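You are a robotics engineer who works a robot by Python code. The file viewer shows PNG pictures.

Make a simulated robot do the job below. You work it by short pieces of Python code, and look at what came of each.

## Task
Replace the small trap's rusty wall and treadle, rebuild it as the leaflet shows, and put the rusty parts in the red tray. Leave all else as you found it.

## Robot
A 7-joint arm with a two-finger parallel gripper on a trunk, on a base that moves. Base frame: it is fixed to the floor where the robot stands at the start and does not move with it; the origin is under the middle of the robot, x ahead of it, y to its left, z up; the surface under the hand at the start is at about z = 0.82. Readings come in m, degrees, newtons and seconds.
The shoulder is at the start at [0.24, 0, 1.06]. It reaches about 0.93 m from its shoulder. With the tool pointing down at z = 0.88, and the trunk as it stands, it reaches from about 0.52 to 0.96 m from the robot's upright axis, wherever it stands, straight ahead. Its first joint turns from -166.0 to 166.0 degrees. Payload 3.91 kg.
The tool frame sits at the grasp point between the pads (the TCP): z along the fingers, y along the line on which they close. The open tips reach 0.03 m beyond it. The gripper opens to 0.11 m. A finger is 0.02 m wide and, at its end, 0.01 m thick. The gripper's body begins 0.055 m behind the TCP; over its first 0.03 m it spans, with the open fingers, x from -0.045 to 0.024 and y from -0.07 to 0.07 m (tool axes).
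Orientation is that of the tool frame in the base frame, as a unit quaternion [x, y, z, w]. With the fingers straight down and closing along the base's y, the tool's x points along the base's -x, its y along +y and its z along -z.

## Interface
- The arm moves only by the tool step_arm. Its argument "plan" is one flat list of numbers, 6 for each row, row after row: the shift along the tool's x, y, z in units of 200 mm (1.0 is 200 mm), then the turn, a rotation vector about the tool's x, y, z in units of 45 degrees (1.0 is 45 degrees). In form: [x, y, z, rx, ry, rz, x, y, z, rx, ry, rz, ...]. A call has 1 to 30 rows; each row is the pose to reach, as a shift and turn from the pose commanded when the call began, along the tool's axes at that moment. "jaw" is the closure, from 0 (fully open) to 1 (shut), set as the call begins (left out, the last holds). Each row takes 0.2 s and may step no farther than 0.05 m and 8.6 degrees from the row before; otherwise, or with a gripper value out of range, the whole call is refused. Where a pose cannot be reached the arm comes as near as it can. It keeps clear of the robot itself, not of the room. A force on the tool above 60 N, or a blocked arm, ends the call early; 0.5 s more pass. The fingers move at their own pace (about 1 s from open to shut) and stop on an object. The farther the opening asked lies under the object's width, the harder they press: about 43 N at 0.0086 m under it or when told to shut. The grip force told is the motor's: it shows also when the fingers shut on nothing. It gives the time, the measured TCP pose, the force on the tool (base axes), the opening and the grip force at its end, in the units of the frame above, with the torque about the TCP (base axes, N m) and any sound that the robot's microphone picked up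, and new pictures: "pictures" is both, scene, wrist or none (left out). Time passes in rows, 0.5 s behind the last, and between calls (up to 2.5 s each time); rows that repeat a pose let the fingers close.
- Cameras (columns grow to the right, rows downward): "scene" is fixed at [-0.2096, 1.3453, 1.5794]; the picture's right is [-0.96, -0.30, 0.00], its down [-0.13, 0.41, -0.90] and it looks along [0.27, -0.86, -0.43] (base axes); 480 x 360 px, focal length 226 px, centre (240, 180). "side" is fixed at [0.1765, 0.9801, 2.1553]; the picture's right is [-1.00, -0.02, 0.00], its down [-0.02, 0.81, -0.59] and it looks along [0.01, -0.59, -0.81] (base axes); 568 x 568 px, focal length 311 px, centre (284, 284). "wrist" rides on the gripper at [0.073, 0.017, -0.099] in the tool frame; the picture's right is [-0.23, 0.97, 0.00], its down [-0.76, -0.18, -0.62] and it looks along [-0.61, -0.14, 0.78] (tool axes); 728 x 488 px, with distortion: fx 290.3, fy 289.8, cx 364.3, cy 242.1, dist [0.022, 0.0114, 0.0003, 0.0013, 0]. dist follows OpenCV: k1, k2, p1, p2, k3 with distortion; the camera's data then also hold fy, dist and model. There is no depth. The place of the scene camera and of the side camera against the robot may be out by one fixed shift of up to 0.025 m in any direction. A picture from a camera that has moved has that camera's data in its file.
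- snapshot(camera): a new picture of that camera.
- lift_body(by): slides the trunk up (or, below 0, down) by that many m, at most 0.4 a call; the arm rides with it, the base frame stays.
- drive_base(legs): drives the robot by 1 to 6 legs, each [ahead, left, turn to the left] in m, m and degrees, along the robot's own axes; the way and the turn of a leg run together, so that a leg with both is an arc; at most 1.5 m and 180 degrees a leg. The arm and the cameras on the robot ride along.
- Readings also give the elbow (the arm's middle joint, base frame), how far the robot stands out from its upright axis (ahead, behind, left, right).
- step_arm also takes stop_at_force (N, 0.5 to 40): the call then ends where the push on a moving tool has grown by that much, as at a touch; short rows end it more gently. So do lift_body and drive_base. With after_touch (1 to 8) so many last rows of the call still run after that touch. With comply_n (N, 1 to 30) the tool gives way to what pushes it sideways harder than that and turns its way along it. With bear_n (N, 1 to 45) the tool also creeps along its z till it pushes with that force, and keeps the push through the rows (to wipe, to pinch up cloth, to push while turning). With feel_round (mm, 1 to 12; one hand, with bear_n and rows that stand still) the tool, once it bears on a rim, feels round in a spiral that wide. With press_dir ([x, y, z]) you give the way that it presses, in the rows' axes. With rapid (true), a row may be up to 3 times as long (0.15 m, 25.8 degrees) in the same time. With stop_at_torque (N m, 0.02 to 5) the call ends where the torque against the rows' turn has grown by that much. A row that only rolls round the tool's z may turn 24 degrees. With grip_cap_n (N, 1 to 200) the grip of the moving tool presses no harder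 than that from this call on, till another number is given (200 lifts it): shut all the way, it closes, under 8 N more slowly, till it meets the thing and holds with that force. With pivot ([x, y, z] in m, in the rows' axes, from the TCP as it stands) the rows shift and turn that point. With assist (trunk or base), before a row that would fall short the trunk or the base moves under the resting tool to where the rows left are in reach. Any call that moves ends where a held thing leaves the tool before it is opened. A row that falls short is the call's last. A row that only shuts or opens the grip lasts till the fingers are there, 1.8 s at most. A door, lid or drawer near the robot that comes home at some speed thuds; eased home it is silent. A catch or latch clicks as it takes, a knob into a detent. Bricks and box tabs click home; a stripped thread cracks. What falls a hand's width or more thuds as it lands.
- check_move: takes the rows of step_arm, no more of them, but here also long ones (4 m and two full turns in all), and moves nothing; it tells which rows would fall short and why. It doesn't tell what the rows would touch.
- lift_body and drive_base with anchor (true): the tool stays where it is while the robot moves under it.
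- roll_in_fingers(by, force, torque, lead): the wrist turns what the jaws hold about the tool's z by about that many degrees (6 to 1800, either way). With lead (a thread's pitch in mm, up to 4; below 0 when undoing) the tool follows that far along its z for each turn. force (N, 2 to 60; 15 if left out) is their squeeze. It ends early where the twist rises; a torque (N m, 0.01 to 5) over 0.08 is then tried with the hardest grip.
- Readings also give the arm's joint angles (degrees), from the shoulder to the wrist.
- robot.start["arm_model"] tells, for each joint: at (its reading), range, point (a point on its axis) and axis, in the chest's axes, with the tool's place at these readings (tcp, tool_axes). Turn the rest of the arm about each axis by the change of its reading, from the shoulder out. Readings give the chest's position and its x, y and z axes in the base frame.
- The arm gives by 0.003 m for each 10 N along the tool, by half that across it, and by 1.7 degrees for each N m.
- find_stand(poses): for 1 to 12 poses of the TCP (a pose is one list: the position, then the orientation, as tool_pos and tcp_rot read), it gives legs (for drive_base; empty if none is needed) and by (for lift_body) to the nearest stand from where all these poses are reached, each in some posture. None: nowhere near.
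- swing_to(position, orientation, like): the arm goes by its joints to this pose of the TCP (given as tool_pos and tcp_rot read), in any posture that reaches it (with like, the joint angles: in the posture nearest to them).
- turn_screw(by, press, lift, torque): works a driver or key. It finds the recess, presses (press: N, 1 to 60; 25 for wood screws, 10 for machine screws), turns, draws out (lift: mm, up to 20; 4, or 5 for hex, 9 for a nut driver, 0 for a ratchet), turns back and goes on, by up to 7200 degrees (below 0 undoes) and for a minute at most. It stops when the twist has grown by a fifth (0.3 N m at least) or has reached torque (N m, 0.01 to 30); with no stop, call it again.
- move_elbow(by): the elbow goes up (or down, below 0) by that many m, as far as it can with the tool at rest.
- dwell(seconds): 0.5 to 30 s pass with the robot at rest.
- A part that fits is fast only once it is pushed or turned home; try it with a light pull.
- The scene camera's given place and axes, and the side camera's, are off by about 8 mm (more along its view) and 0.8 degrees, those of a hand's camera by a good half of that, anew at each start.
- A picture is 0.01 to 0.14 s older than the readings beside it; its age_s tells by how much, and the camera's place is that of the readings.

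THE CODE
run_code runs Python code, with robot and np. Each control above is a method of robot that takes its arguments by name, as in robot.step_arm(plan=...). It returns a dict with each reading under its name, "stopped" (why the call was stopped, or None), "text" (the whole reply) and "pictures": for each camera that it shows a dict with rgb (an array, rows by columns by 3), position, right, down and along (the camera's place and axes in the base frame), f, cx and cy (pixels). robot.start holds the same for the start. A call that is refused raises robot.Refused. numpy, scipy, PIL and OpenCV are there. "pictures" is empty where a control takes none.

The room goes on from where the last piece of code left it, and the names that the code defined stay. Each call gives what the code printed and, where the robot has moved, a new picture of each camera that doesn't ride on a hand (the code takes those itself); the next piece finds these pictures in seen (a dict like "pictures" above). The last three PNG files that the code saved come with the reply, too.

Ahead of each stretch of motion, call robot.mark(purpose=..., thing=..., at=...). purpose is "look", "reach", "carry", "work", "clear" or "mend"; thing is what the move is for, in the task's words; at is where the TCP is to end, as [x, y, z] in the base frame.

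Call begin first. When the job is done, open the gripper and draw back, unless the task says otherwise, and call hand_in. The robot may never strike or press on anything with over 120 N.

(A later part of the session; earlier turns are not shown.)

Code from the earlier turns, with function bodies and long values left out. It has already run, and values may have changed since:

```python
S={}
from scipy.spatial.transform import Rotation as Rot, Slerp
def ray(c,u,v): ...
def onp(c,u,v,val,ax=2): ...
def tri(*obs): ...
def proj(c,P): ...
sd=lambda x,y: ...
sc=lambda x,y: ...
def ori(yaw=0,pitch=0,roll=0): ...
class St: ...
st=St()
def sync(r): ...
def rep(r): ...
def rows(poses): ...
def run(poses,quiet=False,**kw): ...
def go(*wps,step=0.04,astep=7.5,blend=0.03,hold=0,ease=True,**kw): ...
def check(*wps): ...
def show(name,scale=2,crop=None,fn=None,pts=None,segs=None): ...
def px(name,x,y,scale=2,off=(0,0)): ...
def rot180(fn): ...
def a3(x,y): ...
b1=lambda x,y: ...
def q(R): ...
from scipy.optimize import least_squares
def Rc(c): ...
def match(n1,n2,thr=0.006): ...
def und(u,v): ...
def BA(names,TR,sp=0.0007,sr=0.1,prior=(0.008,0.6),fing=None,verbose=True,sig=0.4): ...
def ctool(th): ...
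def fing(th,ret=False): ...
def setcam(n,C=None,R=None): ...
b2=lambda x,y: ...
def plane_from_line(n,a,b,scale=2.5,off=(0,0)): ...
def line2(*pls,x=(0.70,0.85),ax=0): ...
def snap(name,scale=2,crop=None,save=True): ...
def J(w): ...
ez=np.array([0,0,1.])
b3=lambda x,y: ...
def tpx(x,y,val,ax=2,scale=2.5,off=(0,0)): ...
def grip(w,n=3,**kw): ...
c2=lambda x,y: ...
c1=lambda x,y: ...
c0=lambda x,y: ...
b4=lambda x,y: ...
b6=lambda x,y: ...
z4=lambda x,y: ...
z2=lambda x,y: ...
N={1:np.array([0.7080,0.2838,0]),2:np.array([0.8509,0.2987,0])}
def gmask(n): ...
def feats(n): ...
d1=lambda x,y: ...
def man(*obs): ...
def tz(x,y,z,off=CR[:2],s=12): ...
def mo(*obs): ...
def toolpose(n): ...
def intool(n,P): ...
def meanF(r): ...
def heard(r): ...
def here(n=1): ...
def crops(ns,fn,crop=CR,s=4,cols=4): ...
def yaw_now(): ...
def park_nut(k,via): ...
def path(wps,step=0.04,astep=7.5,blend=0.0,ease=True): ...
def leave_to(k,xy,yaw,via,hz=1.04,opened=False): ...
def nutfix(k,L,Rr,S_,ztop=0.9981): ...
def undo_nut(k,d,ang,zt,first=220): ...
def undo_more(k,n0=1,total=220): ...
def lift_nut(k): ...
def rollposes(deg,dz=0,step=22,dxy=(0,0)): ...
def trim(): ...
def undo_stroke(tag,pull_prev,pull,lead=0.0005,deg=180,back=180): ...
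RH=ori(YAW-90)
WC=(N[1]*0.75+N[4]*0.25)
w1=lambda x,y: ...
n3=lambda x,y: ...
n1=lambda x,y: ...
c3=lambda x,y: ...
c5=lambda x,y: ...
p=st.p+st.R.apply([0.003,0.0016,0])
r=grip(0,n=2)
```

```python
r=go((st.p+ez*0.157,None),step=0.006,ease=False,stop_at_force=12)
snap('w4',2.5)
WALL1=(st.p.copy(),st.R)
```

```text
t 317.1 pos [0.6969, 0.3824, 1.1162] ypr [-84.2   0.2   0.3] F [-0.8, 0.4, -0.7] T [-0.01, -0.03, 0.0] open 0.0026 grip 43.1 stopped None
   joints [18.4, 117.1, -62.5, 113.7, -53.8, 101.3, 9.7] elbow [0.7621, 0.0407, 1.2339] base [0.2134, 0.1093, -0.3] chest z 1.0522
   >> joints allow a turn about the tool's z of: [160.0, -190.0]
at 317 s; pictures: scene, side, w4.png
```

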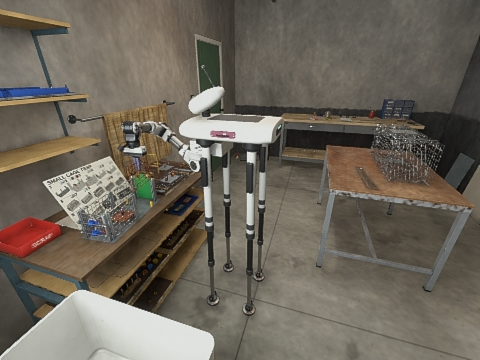

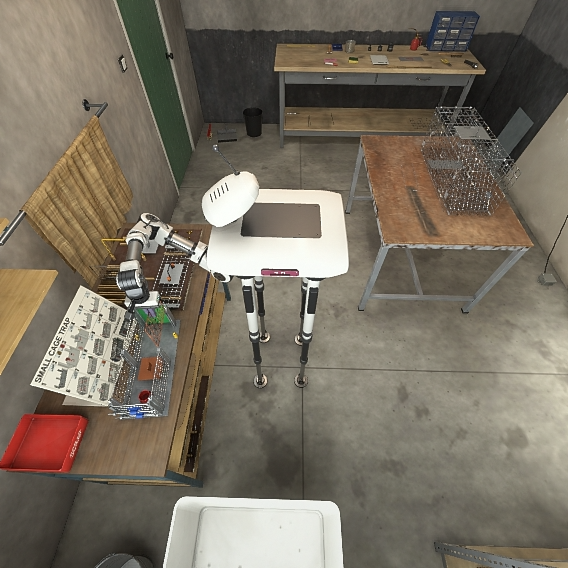

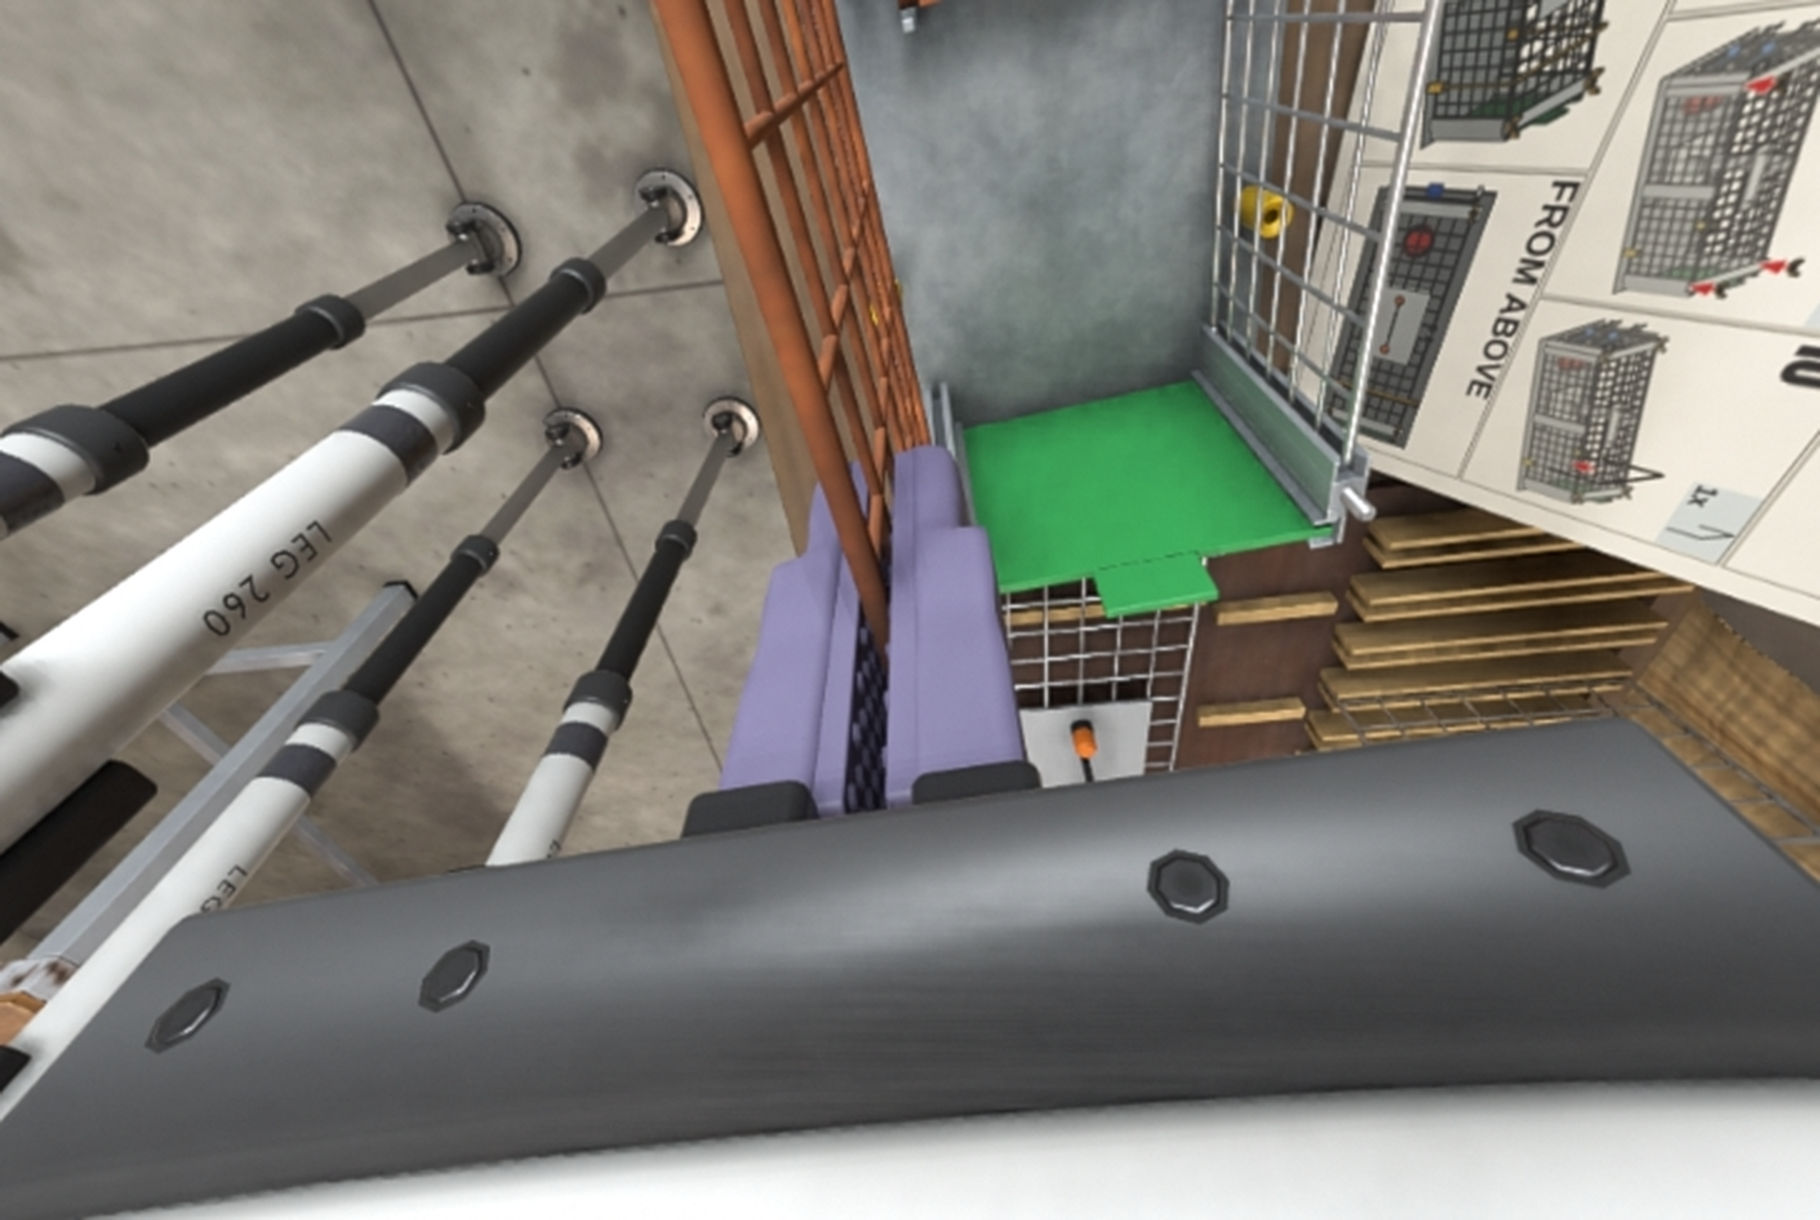

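```python
show('c0',6,(570,150,728,300),'f1.png'); show('a3',4,(520,0,728,270),'f2.png')
for n,a in [('FR',(420,1080)),('FL',(330,1355)),('BR',(120,1075)),('BL',(0,1340))]: print(n,onp(*sd(*a),0.86))
print('stud3 side',proj(S['side'],[[0.8104,0.686,0.99],[0.668,0.671,0.99]])*5+[2,-998])
```

```text
FR [0.9728 0.6888 0.86  ]
FL [0.9622 0.8753 0.86  ]
BR [1.211  0.6901 0.86  ]
BL [1.204  0.8711 0.86  ]
stud3 side [[ 550.9209 1035.0724]
 [ 753.2062 1017.8817]]
at 317 s; pictures: f1.png, f2.png
```

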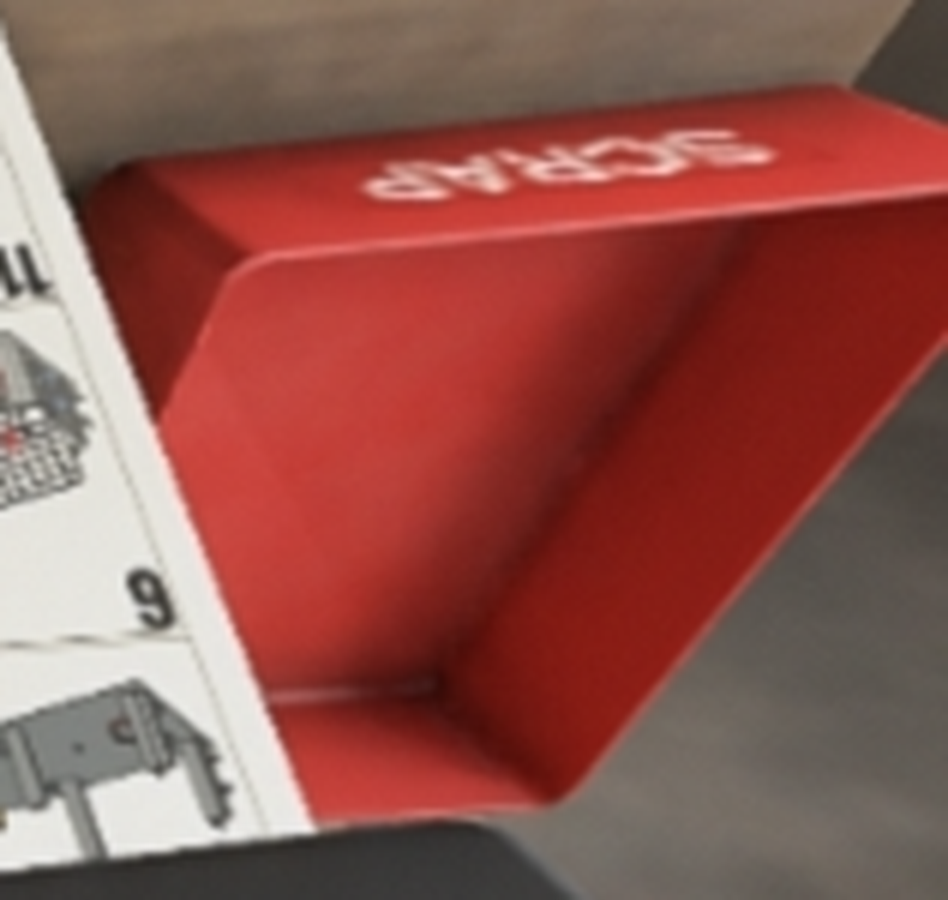

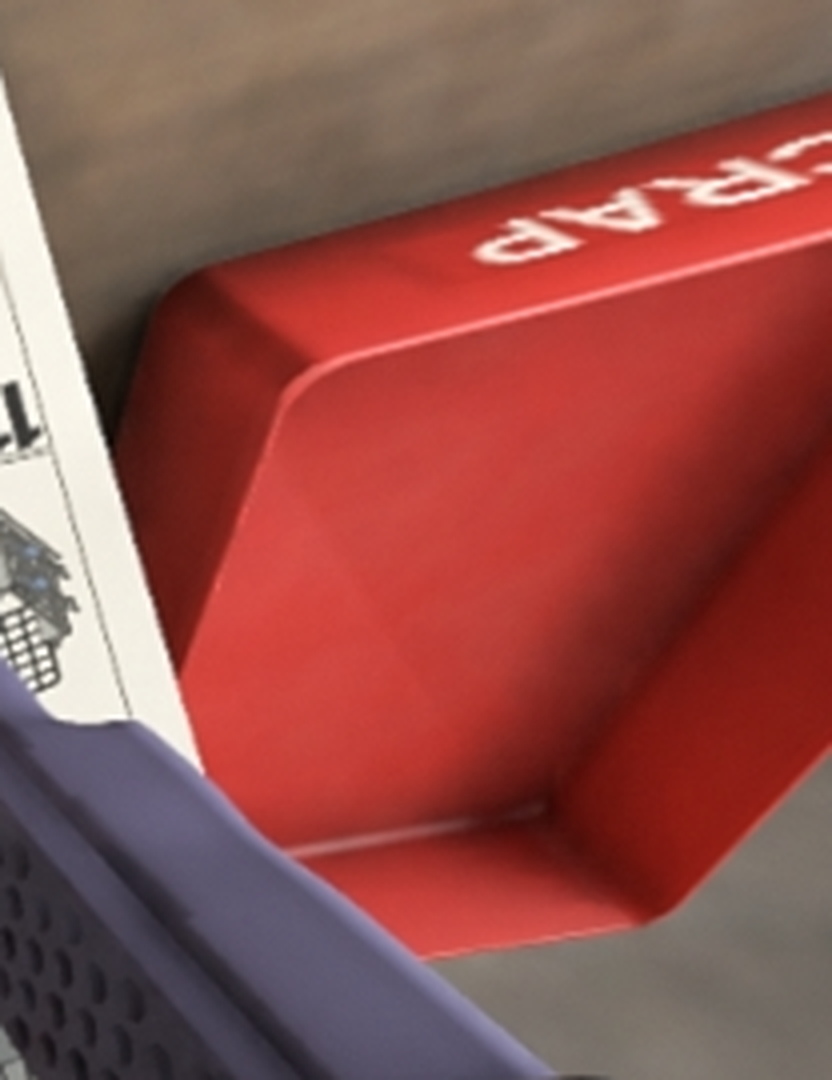

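```python
zc=lambda x,y:px('c0',x,y,6,(570,150)); za=lambda x,y:px('a3',x,y,4,(520,0))
print('rim FR',tri(zc(250,265),za(303,378)))
print('rim BL',tri(zc(556,802),za(660,920)))
print('floor BL',tri(zc(440,688),za(548,808)))
for z in (0.875,0.88):
    print([onp(*zc(*a),z) for a in [(280,257),(945,188),(945,345),(575,790),(540,808),(320,825),(228,285),(165,415)]])
print([onp(*zc(*a),0.82) for a in [(140,160),(830,85)]])
print([onp(*zc(*a),0.823) for a in [(750,222),(440,688),(270,698)]])
for n,a in [('FR',(412,1080)),('FL',(312,1352)),('BR',(120,1075)),('BL',(0,1340))]: print(n,onp(*sd(*a),0.878))
```

```text
rim FR (array([0.9487, 0.7128, 0.8904]), [0.0004, 0.0004])
rim BL (array([1.187 , 0.907 , 0.8727]), [0.0002, 0.0002])
floor BL (array([1.1902, 0.9142, 0.814 ]), [0.0011, 0.0011])
[array([0.957 , 0.7329, 0.875 ]), array([0.9568, 0.879 , 0.875 ]), array([1.0066, 0.9084, 0.875 ]), array([1.1788, 0.9071, 0.875 ]), array([1.1869, 0.9008, 0.875 ]), array([1.1889, 0.8364, 0.875 ]), array([0.9643, 0.7233, 0.875 ]), array([1.0063, 0.7233, 0.875 ])]
[array([0.9537, 0.7284, 0.88  ]), array([0.9535, 0.8727, 0.88  ]), array([1.0026, 0.9018, 0.88  ]), array([1.1728, 0.9006, 0.88  ]), array([1.1808, 0.8944, 0.88  ]), array([1.1828, 0.8306, 0.88  ]), array([0.9609, 0.719 , 0.88  ]), array([1.0024, 0.719 , 0.88  ])]
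[array([0.9555, 0.7303, 0.82  ]), array([0.9559, 0.8995, 0.82  ])]
[array([0.9961, 0.9007, 0.823 ]), array([1.1814, 0.9054, 0.823 ]), array([1.1805, 0.8508, 0.823 ])]
FR [0.9679 0.693  0.878 ]
FL [0.9648 0.8752 0.878 ]
BR [1.1967 0.6941 0.878 ]
BL [1.1897 0.8726 0.878 ]
at 317 s; pictures: none, as the robot has not moved
```

```python
show('c2',6,(440,0,600,270),'f1.png'); show('c1',8,(260,160,330,280),'f2.png'); show('c0',8,(170,215,260,350),'f3.png')
for base in [(0.22,0.55),(0.26,0.60)]:
    sh=np.array([base[0]-0.2134,base[1]-0.1093,0])
    for n,p,R in [('A',[1.04,0.81,0.92],Rot.from_euler('y',-45,degrees=True)*ori(-90)),
                  ('D0',[1.06,0.83,0.92],Rot.from_euler('x',-45,degrees=True)*ori(0)),
                  ('D180',[1.06,0.83,0.92],Rot.from_euler('x',-45,degrees=True)*ori(-180)),
                  ('D35',[1.06,0.81,0.935],Rot.from_euler('x',-35,degrees=True)*ori(0))]:
        print(base,n,R.apply([0,0,1]),end=': '); check((np.array(p)-sh+[-0.05,0,0.22],ori(-90) if n=='A' else ori(0 if n!='D180' else -179)),(np.array(p)-sh,R))
```

```text
(0.22, 0.55) A [ 0.7071  0.     -0.7071]: every row is in reach
(0.22, 0.55) D0 [ 0.     -0.7071 -0.7071]: would fall short: row 2 (row 2: joint 6 at its end (1 is at the shoulder); short by 0.018 m and 4.0 degrees; no clear posture reaches the last pose from here; it does with the base 0.1 m ahead and 0.0 to the left; it does with the tool turned by [21.0, -15.0, 15.0] degrees about the base axes; with assist the robot looks for a place from which the rows are in reach)
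(0.22, 0.55) D180 [-0.     -0.7071 -0.7071]: would fall short: row 2 (row 2: joint 6 at its end (1 is at the shoulder); short by 0.016 m and 3.0 degrees; no clear posture reaches the last pose from here; it does with the base 0.1 m ahead and 0.0 to the left; it does with the tool turned by [21.0, -15.0, 15.0] degrees about the base axes; with assist the robot looks for a place from which the rows are in reach)
(0.22, 0.55) D35 [ 0.     -0.5736 -0.8192]: every row is in reach
(0.26, 0.6) A [ 0.7071  0.     -0.7071]: every row is in reach
(0.26, 0.6) D0 [ 0.     -0.7071 -0.7071]: every row is in reach
(0.26, 0.6) D180 [-0.     -0.7071 -0.7071]: every row is in reach
(0.26, 0.6) D35 [ 0.     -0.5736 -0.8192]: every row is in reach
at 317 s; pictures: scene, side, f1.png, f2.png, f3.png
```

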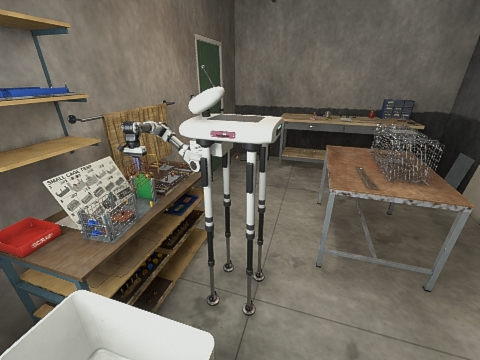

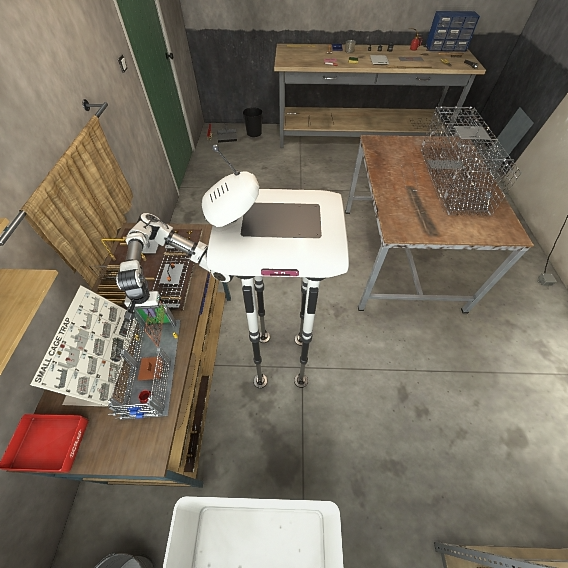

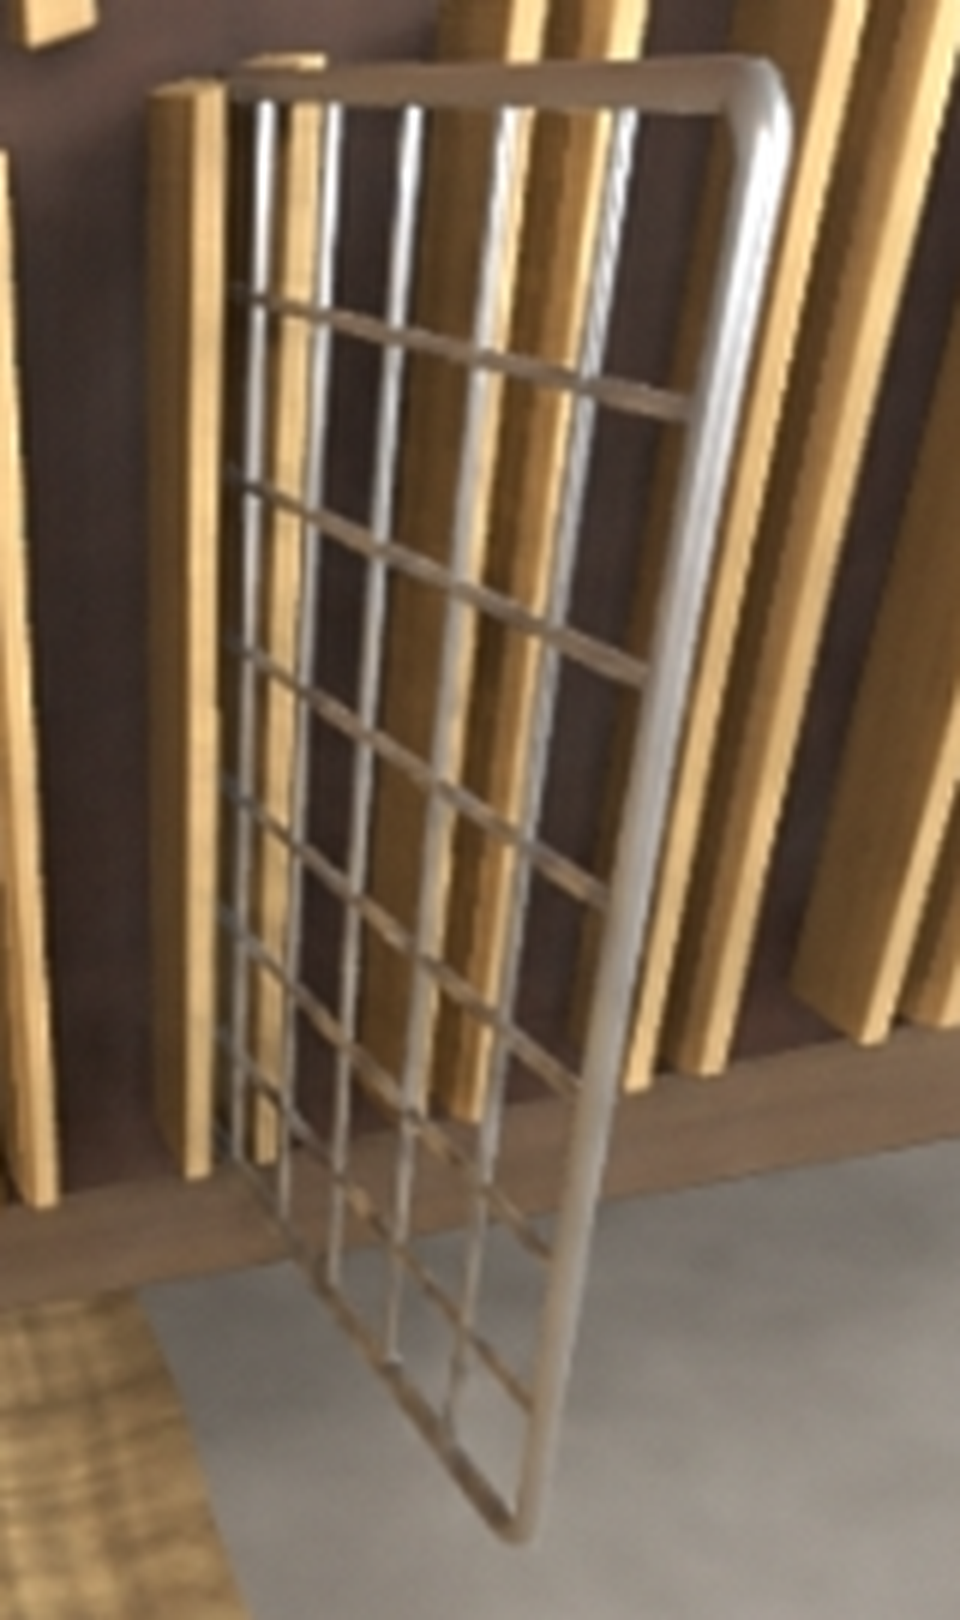

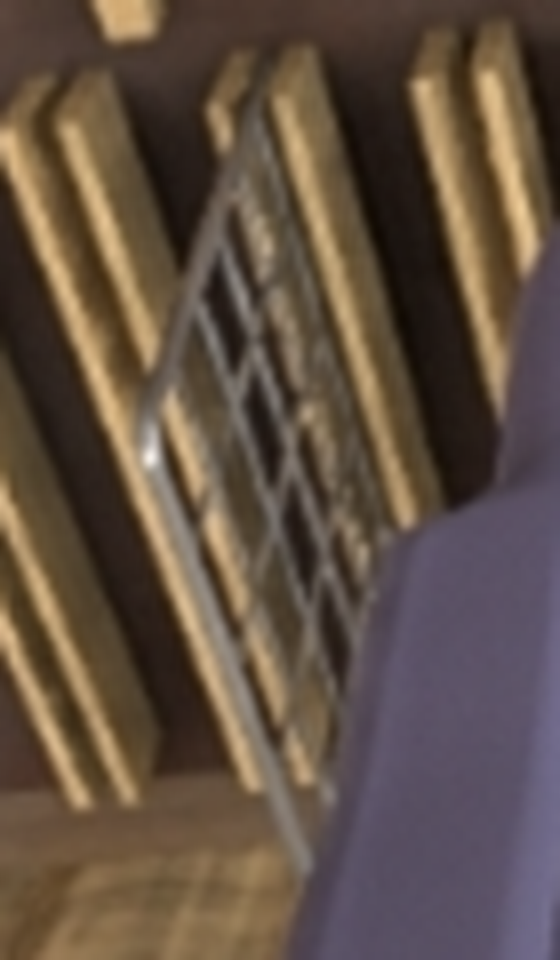

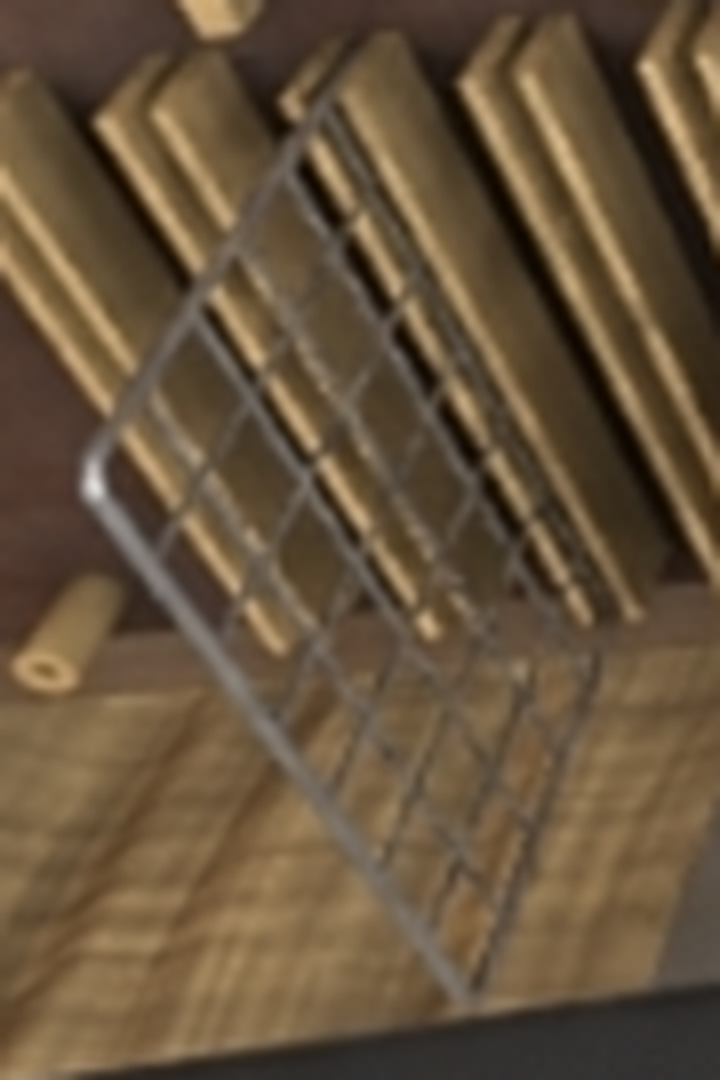

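```python
y2=lambda x,y:px('c2',x,y,6,(440,0)); y0=lambda x,y:px('c0',x,y,8,(170,215)); y1=lambda x,y:px('c1',x,y,8,(260,160))
print('near top',tri(y2(775,84),y0(85,485),y1(146,440)))
print('far top',tri(y2(522,1548),y0(476,1010),c5(1212,490),c3(1246,520)))
print('w1',tri(y2(722,412),y0(150,568)))
for a in [(775,84),(722,412),(668,683),(626,908),(592,1098),(563,1262),(538,1420),(522,1548)]: print(onp(*y2(*a),0.979))
print('lower',tri(y2(245,80),y0(330,98),y1(262,85)))
```

```text
near top (array([0.9607, 0.0541, 0.9773]), [0.0005, 0.0006, 0.0004])
far top (array([1.1379, 0.0556, 0.9759]), [0.0003, 0.0005, 0.0001, 0.0003])
w1 (array([0.9851, 0.0545, 0.9772]), [0.0003, 0.0003])
[0.9602 0.0528 0.979 ]
[0.9849 0.0538 0.979 ]
[1.0096 0.0535 0.979 ]
[1.0342 0.0533 0.979 ]
[1.0585 0.0531 0.979 ]
[1.0827 0.0529 0.979 ]
[1.1095 0.0531 0.979 ]
[1.1343 0.0537 0.979 ]
lower (array([0.9594, 0.0483, 0.8511]), [0.001, 0.0023, 0.0023])
at 317 s; pictures: none, as the robot has not moved
```

```python
s1=lambda x,y:(S['side'],x,y); s2=lambda x,y:(S['scene'],x,y)
print('sink',tri(s1(178,498),s2(80,291)),tri(s1(338,500),s2(212,335)))
def RD(t,p=0): return Rot.from_euler('x',-t,degrees=True)*ori(0,p)
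for base in [(0.24,0.64),(0.25,0.62)]:
    sh=np.array([base[0]-0.2134,base[1]-0.1093,0])
    print(base,'D',end=': '); check((np.array([0.92,0.88,1.03])-sh,RD(40,15)),(np.array([1.04,0.84,0.99])-sh,RD(50,12)),(np.array([1.06,0.835,0.912])-sh,RD(50)),(np.array([1.06,0.875,0.935])-sh,RD(50)))
    print(base,'T',end=': '); check((np.array([0.757,0.50,1.06])-sh,RH),(np.array([0.757,0.50,0.885])-sh,RH))
```

```text
sink (array([0.555 , 0.9495, 0.8171]), [0.0035, 0.0035]) (array([-0.0039,  0.9479,  0.8261]), [0.0108, 0.0108])
(0.24, 0.64) D: every row is in reach
(0.24, 0.64) T: every row is in reach
(0.25, 0.62) D: every row is in reach
(0.25, 0.62) T: every row is in reach
at 317 s; pictures: scene, side
```

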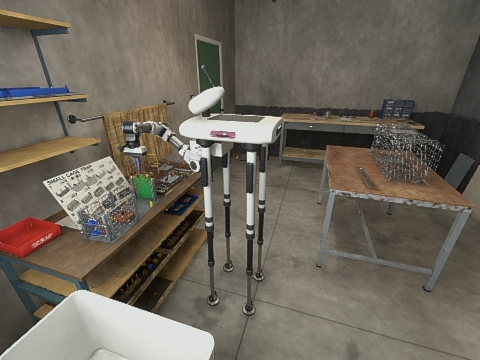

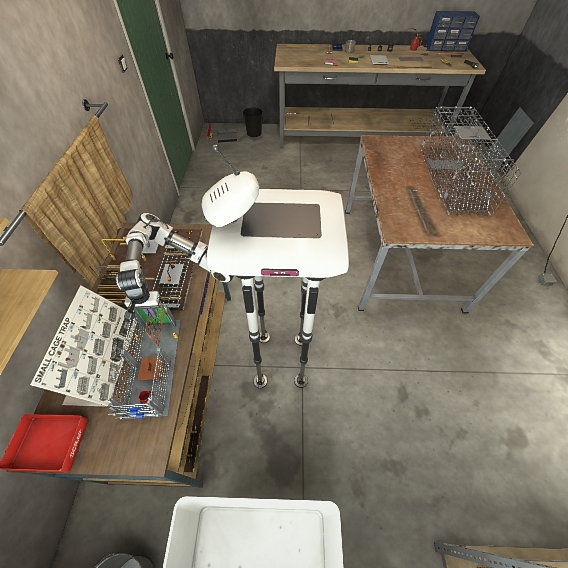

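```python
robot.mark(purpose='carry',thing='rusty wall',at=[1.06,0.835,0.912])
go((st.p+ez*0.045,None),step=0.025,quiet=True)
r=robot.drive_base(legs=[[0.027,0.52,0]]); sync(r); rep(r)
check(([0.82,0.90,1.11],RD(20,8)*Rot.from_euler('z',35,degrees=True)),([0.93,0.865,1.03],RD(45,12)))
```

```text
t 322.7 pos [0.72, 0.9086, 1.1635] ypr [-83.8   0.1   0.2] F [0.6, -0.9, -0.6] T [0.0, 0.01, 0.0] open 0.0026 grip 43.7 stopped None
   joints [17.6, 120.2, -59.2, 108.0, -50.6, 105.5, 8.4] elbow [0.7808, 0.5725, 1.2487] base [0.2418, 0.6345, 0.3] chest z 1.0527
would fall short: row 2 (row 2: joint 2, 6 at its end (1 is at the shoulder); short by 0.092 m and 31.0 degrees; another posture of the arm reaches the last pose; with assist the robot looks for a place from which the rows are in reach)
at 323 s; pictures: scene, side
```

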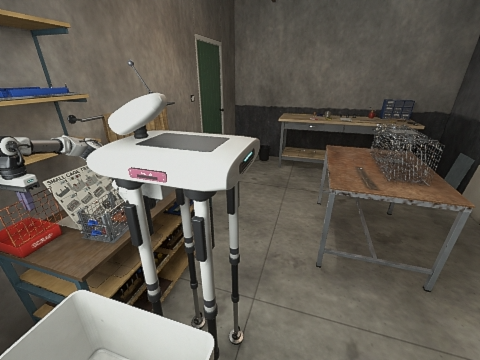

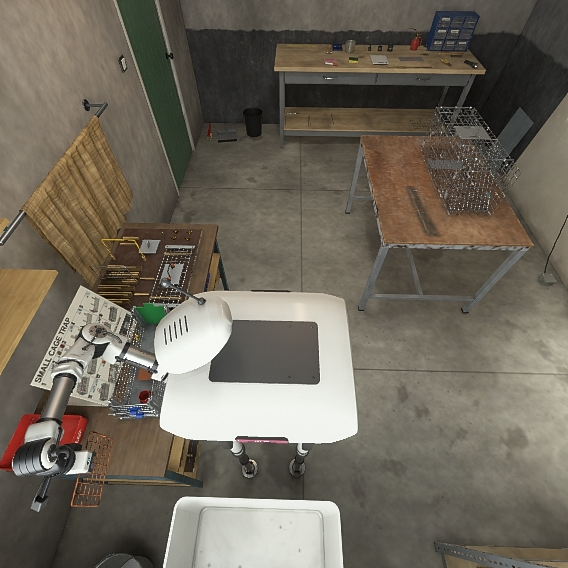

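```python
AM=robot.start['arm_model']; q0=np.array(AM['at']); LIM=np.array(AM['range'])
def fk(q,chest=None,hd=None):
    if chest is None: chest=np.array(st.r['chest position']); Rch=np.array(st.r['chest axes']).T
    else: Rch=Rot.from_euler('z',hd or 0,degrees=True).as_matrix()
    R=np.eye(3);t=np.zeros(3);pts=[]
    for i in range(7):
        a=np.array(AM['axis'][i]);a=a/np.linalg.norm(a);p=np.array(AM['point'][i])
        pts.append(R@p+t)
        Ri=Rot.from_rotvec(a*np.radians(q[i]-q0[i])).as_matrix()
        t=R@(p-Ri@p)+t; R=R@Ri
    tcp=R@np.array(AM['tcp'])+t; Rt=R@np.array(AM['tool_axes']).T
    return chest+Rch@tcp,Rot.from_matrix(Rch@Rt),[chest+Rch@p for p in pts]
p_,R_,pts=fk(st.r['joint angles']); print(p_,st.p,np.degrees((R_*st.R.inv()).magnitude()),pts[3],pts[5])
def ik(p,R,q,ez_=None,**kw):
    def f(x):
        a,b,pts=fk(x,**kw); e=np.r_[(a-p)*100,(b*R.inv()).as_rotvec()*20]
        return np.r_[e,(pts[3][2]-ez_)*10] if ez_ is not None else np.r_[e,(x-q)*0.0005]
    s=least_squares(f,np.clip(q,LIM[:,0]+1e-3,LIM[:,1]-1e-3),bounds=(LIM[:,0],LIM[:,1]))
    a,b,pts=fk(s.x,**kw); return s.x,np.linalg.norm(a-p),np.degrees((b*R.inv()).magnitude()),pts
qn=np.array(st.r['joint angles'])
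for p,R in [([0.93,0.865,1.03],RD(45,12)),([1.04,0.84,0.99],RD(50,12)),([1.06,0.835,0.912],RD(50)),([1.06,0.82,0.93],RD(40))]:
    for e in (1.05,1.12,1.2):
        x,a,b,pts=ik(np.array(p),R,qn,e); print(p,e,np.round(x),round(a,4),round(b,1),pts[3],pts[5])
for wps in [[([0.92,0.88,1.03],RD(40,15)),([1.04,0.84,0.99],RD(50,12)),([1.06,0.835,0.912],RD(50)),([1.06,0.875,0.935],RD(50))],
            [([0.93,0.85,1.04],RD(15,15)),([1.04,0.83,1.0],RD(42,12)),([1.06,0.835,0.912],RD(50)),([1.06,0.875,0.935],RD(50))]]:
    check(*wps)
```

```text
[0.7205 0.9075 1.1616] [0.72   0.9086 1.1635] 0.04029461745870934 [0.7796 0.5706 1.2494] [0.7197 0.9076 1.3666]
[0.93, 0.865, 1.03] 1.05 [   0.  124. -109.   89.  -77.  115. -109.] 0.0024 0.7 [0.7872 0.6654 1.2445] [0.8876 1.0052 1.1711]
[0.93, 0.865, 1.03] 1.12 [   0.  124. -109.   89.  -77.  115. -109.] 0.0024 0.7 [0.7872 0.6653 1.2445] [0.8875 1.0051 1.1711]
[0.93, 0.865, 1.03] 1.2 [   0.  124. -109.   89.  -77.  115. -109.] 0.0023 0.7 [0.7872 0.6651 1.2445] [0.8875 1.005  1.1713]
[1.04, 0.84, 0.99] 1.05 [  -4.  113. -115.   69.  -93.  115. -125.] 0.0012 0.2 [0.8157 0.6874 1.1819] [0.9978 0.9934 1.1183]
[1.04, 0.84, 0.99] 1.12 [  -4.  114. -116.   69.  -93.  115. -125.] 0.0006 0.1 [0.8153 0.6876 1.1827] [0.9976 0.9936 1.1186]
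[1.04, 0.84, 0.99] 1.2 [  -6.  117. -122.   69.  -87.  111. -125.] 0.0 0.0 [0.8062 0.6974 1.2   ] [0.9974 0.9937 1.1188]
[1.06, 0.835, 0.912] 1.05 [ -11.  104. -123.   51.  -88.  115. -130.] 0.0008 0.0 [0.8247 0.7285 1.119 ] [1.0605 0.9922 1.0432]
[1.06, 0.835, 0.912] 1.12 [ -11.  104. -123.   51.  -88.  115. -130.] 0.0 0.0 [0.8246 0.7281 1.12  ] [1.06   0.9921 1.0437]
[1.06, 0.835, 0.912] 1.2 [ -18.  111. -147.   51.  -67.  105. -132.] 0.0006 0.2 [0.8051 0.7591 1.1556] [1.0591 0.9916 1.0442]
[1.06, 0.82, 0.93] 1.05 [  -1.  103. -108.   59.  -92.  115. -127.] 0.0007 0.1 [0.8348 0.671  1.1243] [1.0601 0.9516 1.0866]
[1.06, 0.82, 0.93] 1.12 [  -1.  103. -108.   59.  -92.  115. -127.] 0.0 0.0 [0.8346 0.6714 1.1252] [1.06   0.9518 1.087 ]
[1.06, 0.82, 0.93] 1.2 [ -13.  119. -147.   59.  -59.   97. -132.] 0.0 0.0 [0.7994 0.7271 1.1988] [1.06   0.9518 1.087 ]
would fall short: row 1 (row 1: joint 2, 6 at its end (1 is at the shoulder); short by 0.079 m and 32.0 degrees; another posture of the arm reaches the last pose; with assist the robot looks for a place from which the rows are in reach)
every row is in reach
at 323 s; pictures: scene, side
```

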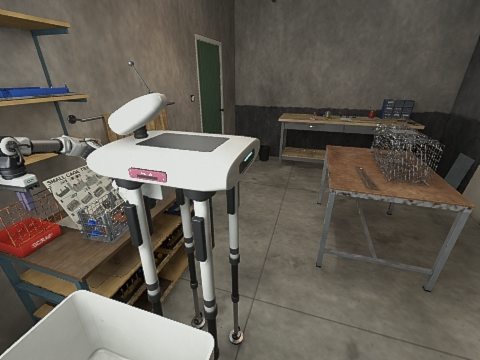

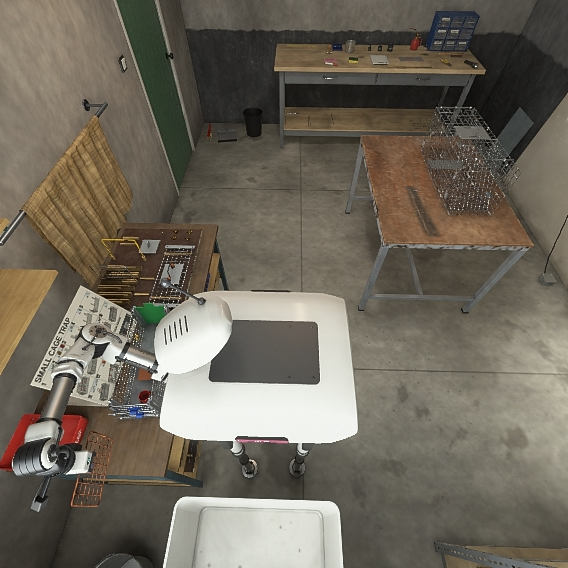

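```python
WCOR=np.array([[0.0905,0,0.135],[-0.0905,0,0.135],[0.0905,0,-0.014],[-0.0905,0,-0.014]])
wps=[([0.93,0.85,1.06],RD(15,15)),([1.035,0.845,1.015],RD(42,12))]
ps=path(wps,0.035,7,0.05)
for p,R in ps[::2]+ps[-1:]: print(p,(p+R.apply(WCOR[:2])).ravel(),p-R.apply([0,0,0.205]))
check(*ps)
r=run(ps); snap('w5',2)
```

```text
[0.7283 0.9063 1.1594] [0.7141 0.9933 1.0229 0.7439 0.8148 1.026 ] [0.7271 0.9098 1.3644]
[0.7613 0.8971 1.1432] [0.7288 0.9697 1.0014 0.7989 0.8034 1.0158] [0.7573 0.9131 1.3475]
[0.7943 0.8879 1.1269] [0.7475 0.942  0.981  0.8538 0.7976 1.0055] [0.7847 0.9153 1.3298]
[0.8273 0.8787 1.1106] [0.7708 0.9112 0.9618 0.9072 0.797  0.995 ] [0.8096 0.9159 1.3114]
[0.8603 0.8694 1.0943] [0.7993 0.8787 0.944  0.9581 0.8013 0.9837] [0.8325 0.9142 1.2924]
[0.8934 0.8603 1.0781] [0.8334 0.8457 0.9277 1.0053 0.8097 0.9716] [0.854  0.9098 1.2731]
[0.9269 0.8531 1.0621] [0.8734 0.8157 0.9133 1.0485 0.823  0.9586] [0.8752 0.9043 1.2538]
[0.9776 0.8477 1.0396] [0.9215 0.7781 0.9039 1.0974 0.7971 0.9421] [0.9292 0.939  1.2167]
[1.0257 0.8454 1.019 ] [0.9659 0.7492 0.9025 1.1428 0.7735 0.9322] [0.9821 0.9732 1.1733]
[1.035 0.845 1.015] [0.9745 0.7441 0.9029 1.1516 0.7692 0.9309] [0.9924 0.9792 1.164 ]
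every row is in reach
t 327.0 pos [1.0368, 0.8464, 1.0139] ypr [  8.3   9.  -42.7] F [0.2, 0.5, -1.0] T [0.0, 0.01, 0.01] open 0.0026 grip 43.4 stopped None
   joints [0.6, 113.4, -106.1, 71.1, -93.1, 115.2, -124.4] elbow [0.8153, 0.6642, 1.1881] base [0.2418, 0.6348, 0.3] chest z 1.0524
   >> joints allow a turn about the tool's z of: [290.0, -40.0]
at 327 s; pictures: scene, side, w5.png
```

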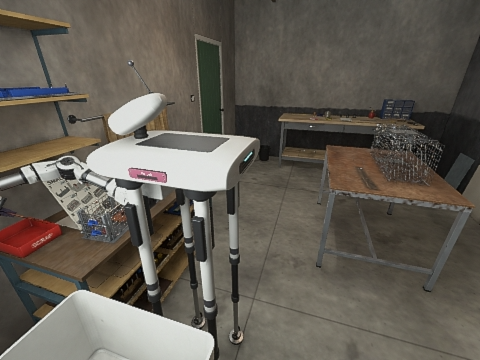

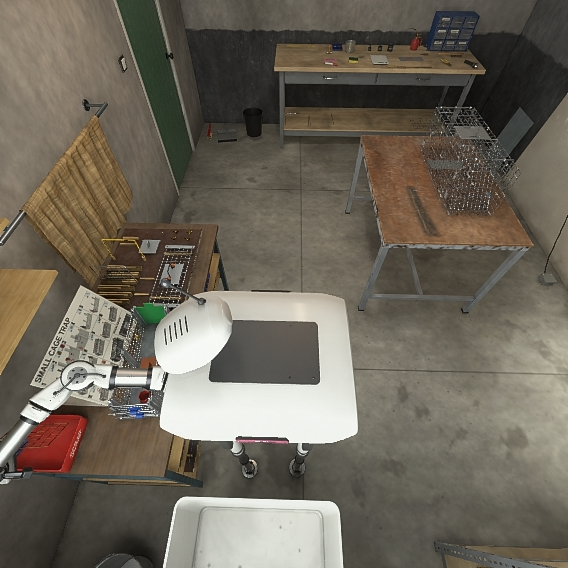

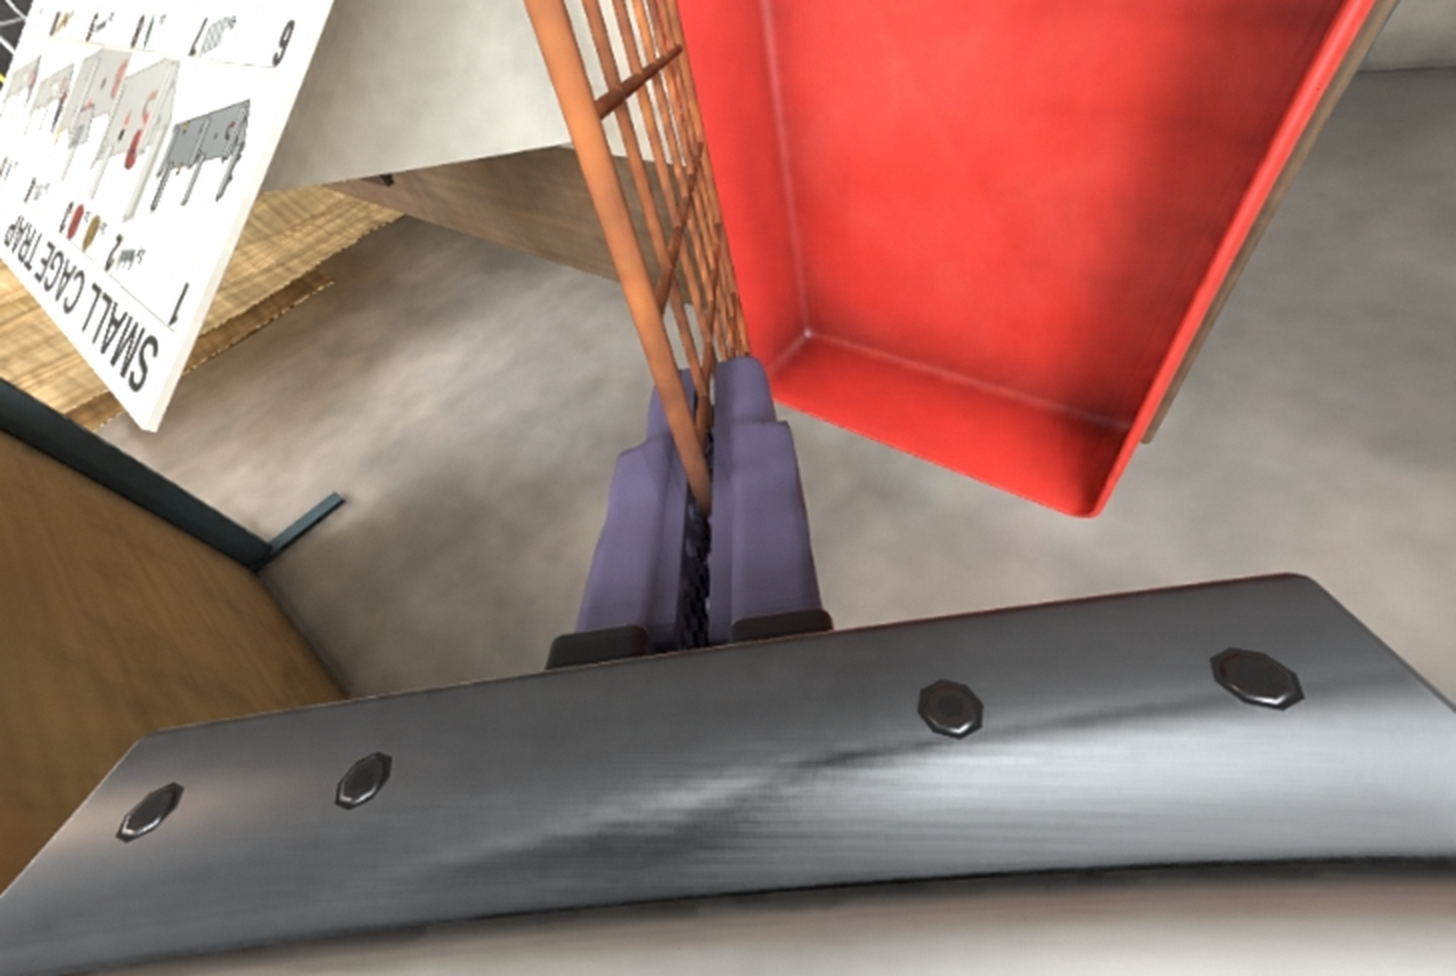

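```python
w5=lambda x,y:px('w5',x,y)
print('floor BL',tri(w5(1137,432),zc(440,688),za(548,808)), 'rim BL',tri(w5(1095,515),zc(556,802),za(660,920)))
print([onp(*w5(*a),0.823) for a in [(808,333),(765,10),(1125,428)]])
print([onp(*w5(*a),0.88) for a in [(780,402),(1080,516),(1104,505),(1375,5)]])
print('shelf',[onp(*w5(*a),1.175) for a in [(258,570),(345,695),(0,432)]])
wps=[([1.058,0.842,0.965],RD(48,4)),([1.063,0.837,0.922],RD(50,0))]
ps=path(wps,0.022,5,0.02)
for p,R in ps: print(p,(p+R.apply(WCOR[:2])).ravel(),p-R.apply([0,0,0.205]))
check(*ps)
```

```text
floor BL (array([1.1748, 0.8985, 0.8275]), [0.0001, 0.0013, 0.0012]) rim BL (array([1.1793, 0.8997, 0.8775]), [0.0016, 0.0013, 0.0004])
[array([1.1785, 0.7194, 0.823 ]), array([1.0191, 0.7181, 0.823 ]), array([1.1789, 0.8935, 0.823 ])]
[array([1.1791, 0.7393, 0.88  ]), array([1.1777, 0.8952, 0.88  ]), array([1.1657, 0.9011, 0.88  ]), array([1.0091, 0.903 , 0.88  ])]
shelf [array([1.3425, 0.2943, 1.175 ]), array([1.3319, 0.5119, 1.175 ]), array([1.1369, 0.3163, 1.175 ])]
[1.0394 0.8444 1.0054] [0.9749 0.7424 0.8965 1.1529 0.7648 0.9206] [1.0022 0.9823 1.1524]
[1.0482 0.8433 0.9862] [0.9759 0.7396 0.884  1.1554 0.756  0.9006] [1.0219 0.9882 1.1288]
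[1.0559 0.8419 0.9666] [0.9758 0.7372 0.8715 1.1563 0.7472 0.8807] [1.0405 0.9932 1.104 ]
[1.0602 0.8398 0.946 ] [0.975  0.7355 0.855  1.1559 0.7408 0.8596] [1.0522 0.9941 1.0807]
[1.0622 0.8378 0.9293] [0.9733 0.7341 0.8412 1.1542 0.7358 0.8426] [1.0597 0.9941 1.062 ]
[1.063 0.837 0.922] [0.9725 0.7336 0.8352 1.1535 0.7336 0.8352] [1.063  0.994  1.0538]
every row is in reach
at 327 s; pictures: scene, side
```

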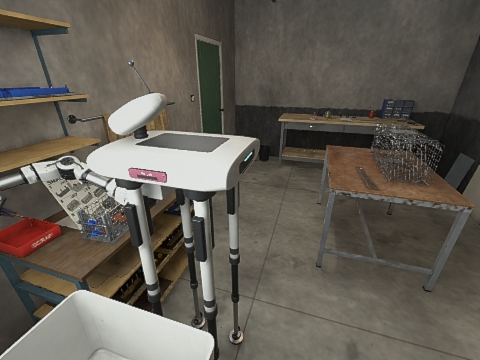

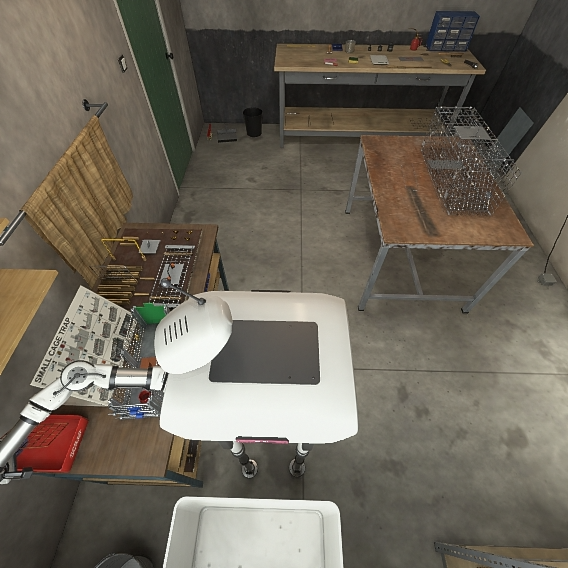

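```python
r=run(ps,quiet=True)
r=go((st.p-ez*0.016,None),step=0.003,ease=False,stop_at_force=2.5)
snap('w6',2)
```

```text
END OFF by 0.0037
t 330.4 pos [1.0625, 0.8374, 0.9096] ypr [  0.4   0.1 -50.2] F [-0.3, 0.8, 0.8] T [-0.06, -0.05, 0.02] open 0.0026 grip 42.9 stopped stopped in row 6: the force on the tool changed by as much as was asked; the commanded pose now lies on the row's line, as far along as the tool got
   joints [-11.4, 103.1, -123.6, 49.5, -88.5, 114.7, -130.6] elbow [0.8243, 0.7327, 1.1171] base [0.2418, 0.6348, 0.3] chest z 1.053
   >> joints allow a turn about the tool's z of: [300.0, -40.0]
   >> stopped in row 6: the force on the tool changed by as much as was asked; the commanded pose now lies on the row's line, as far along as the tool got
at 330 s; pictures: scene, side, w6.png
```

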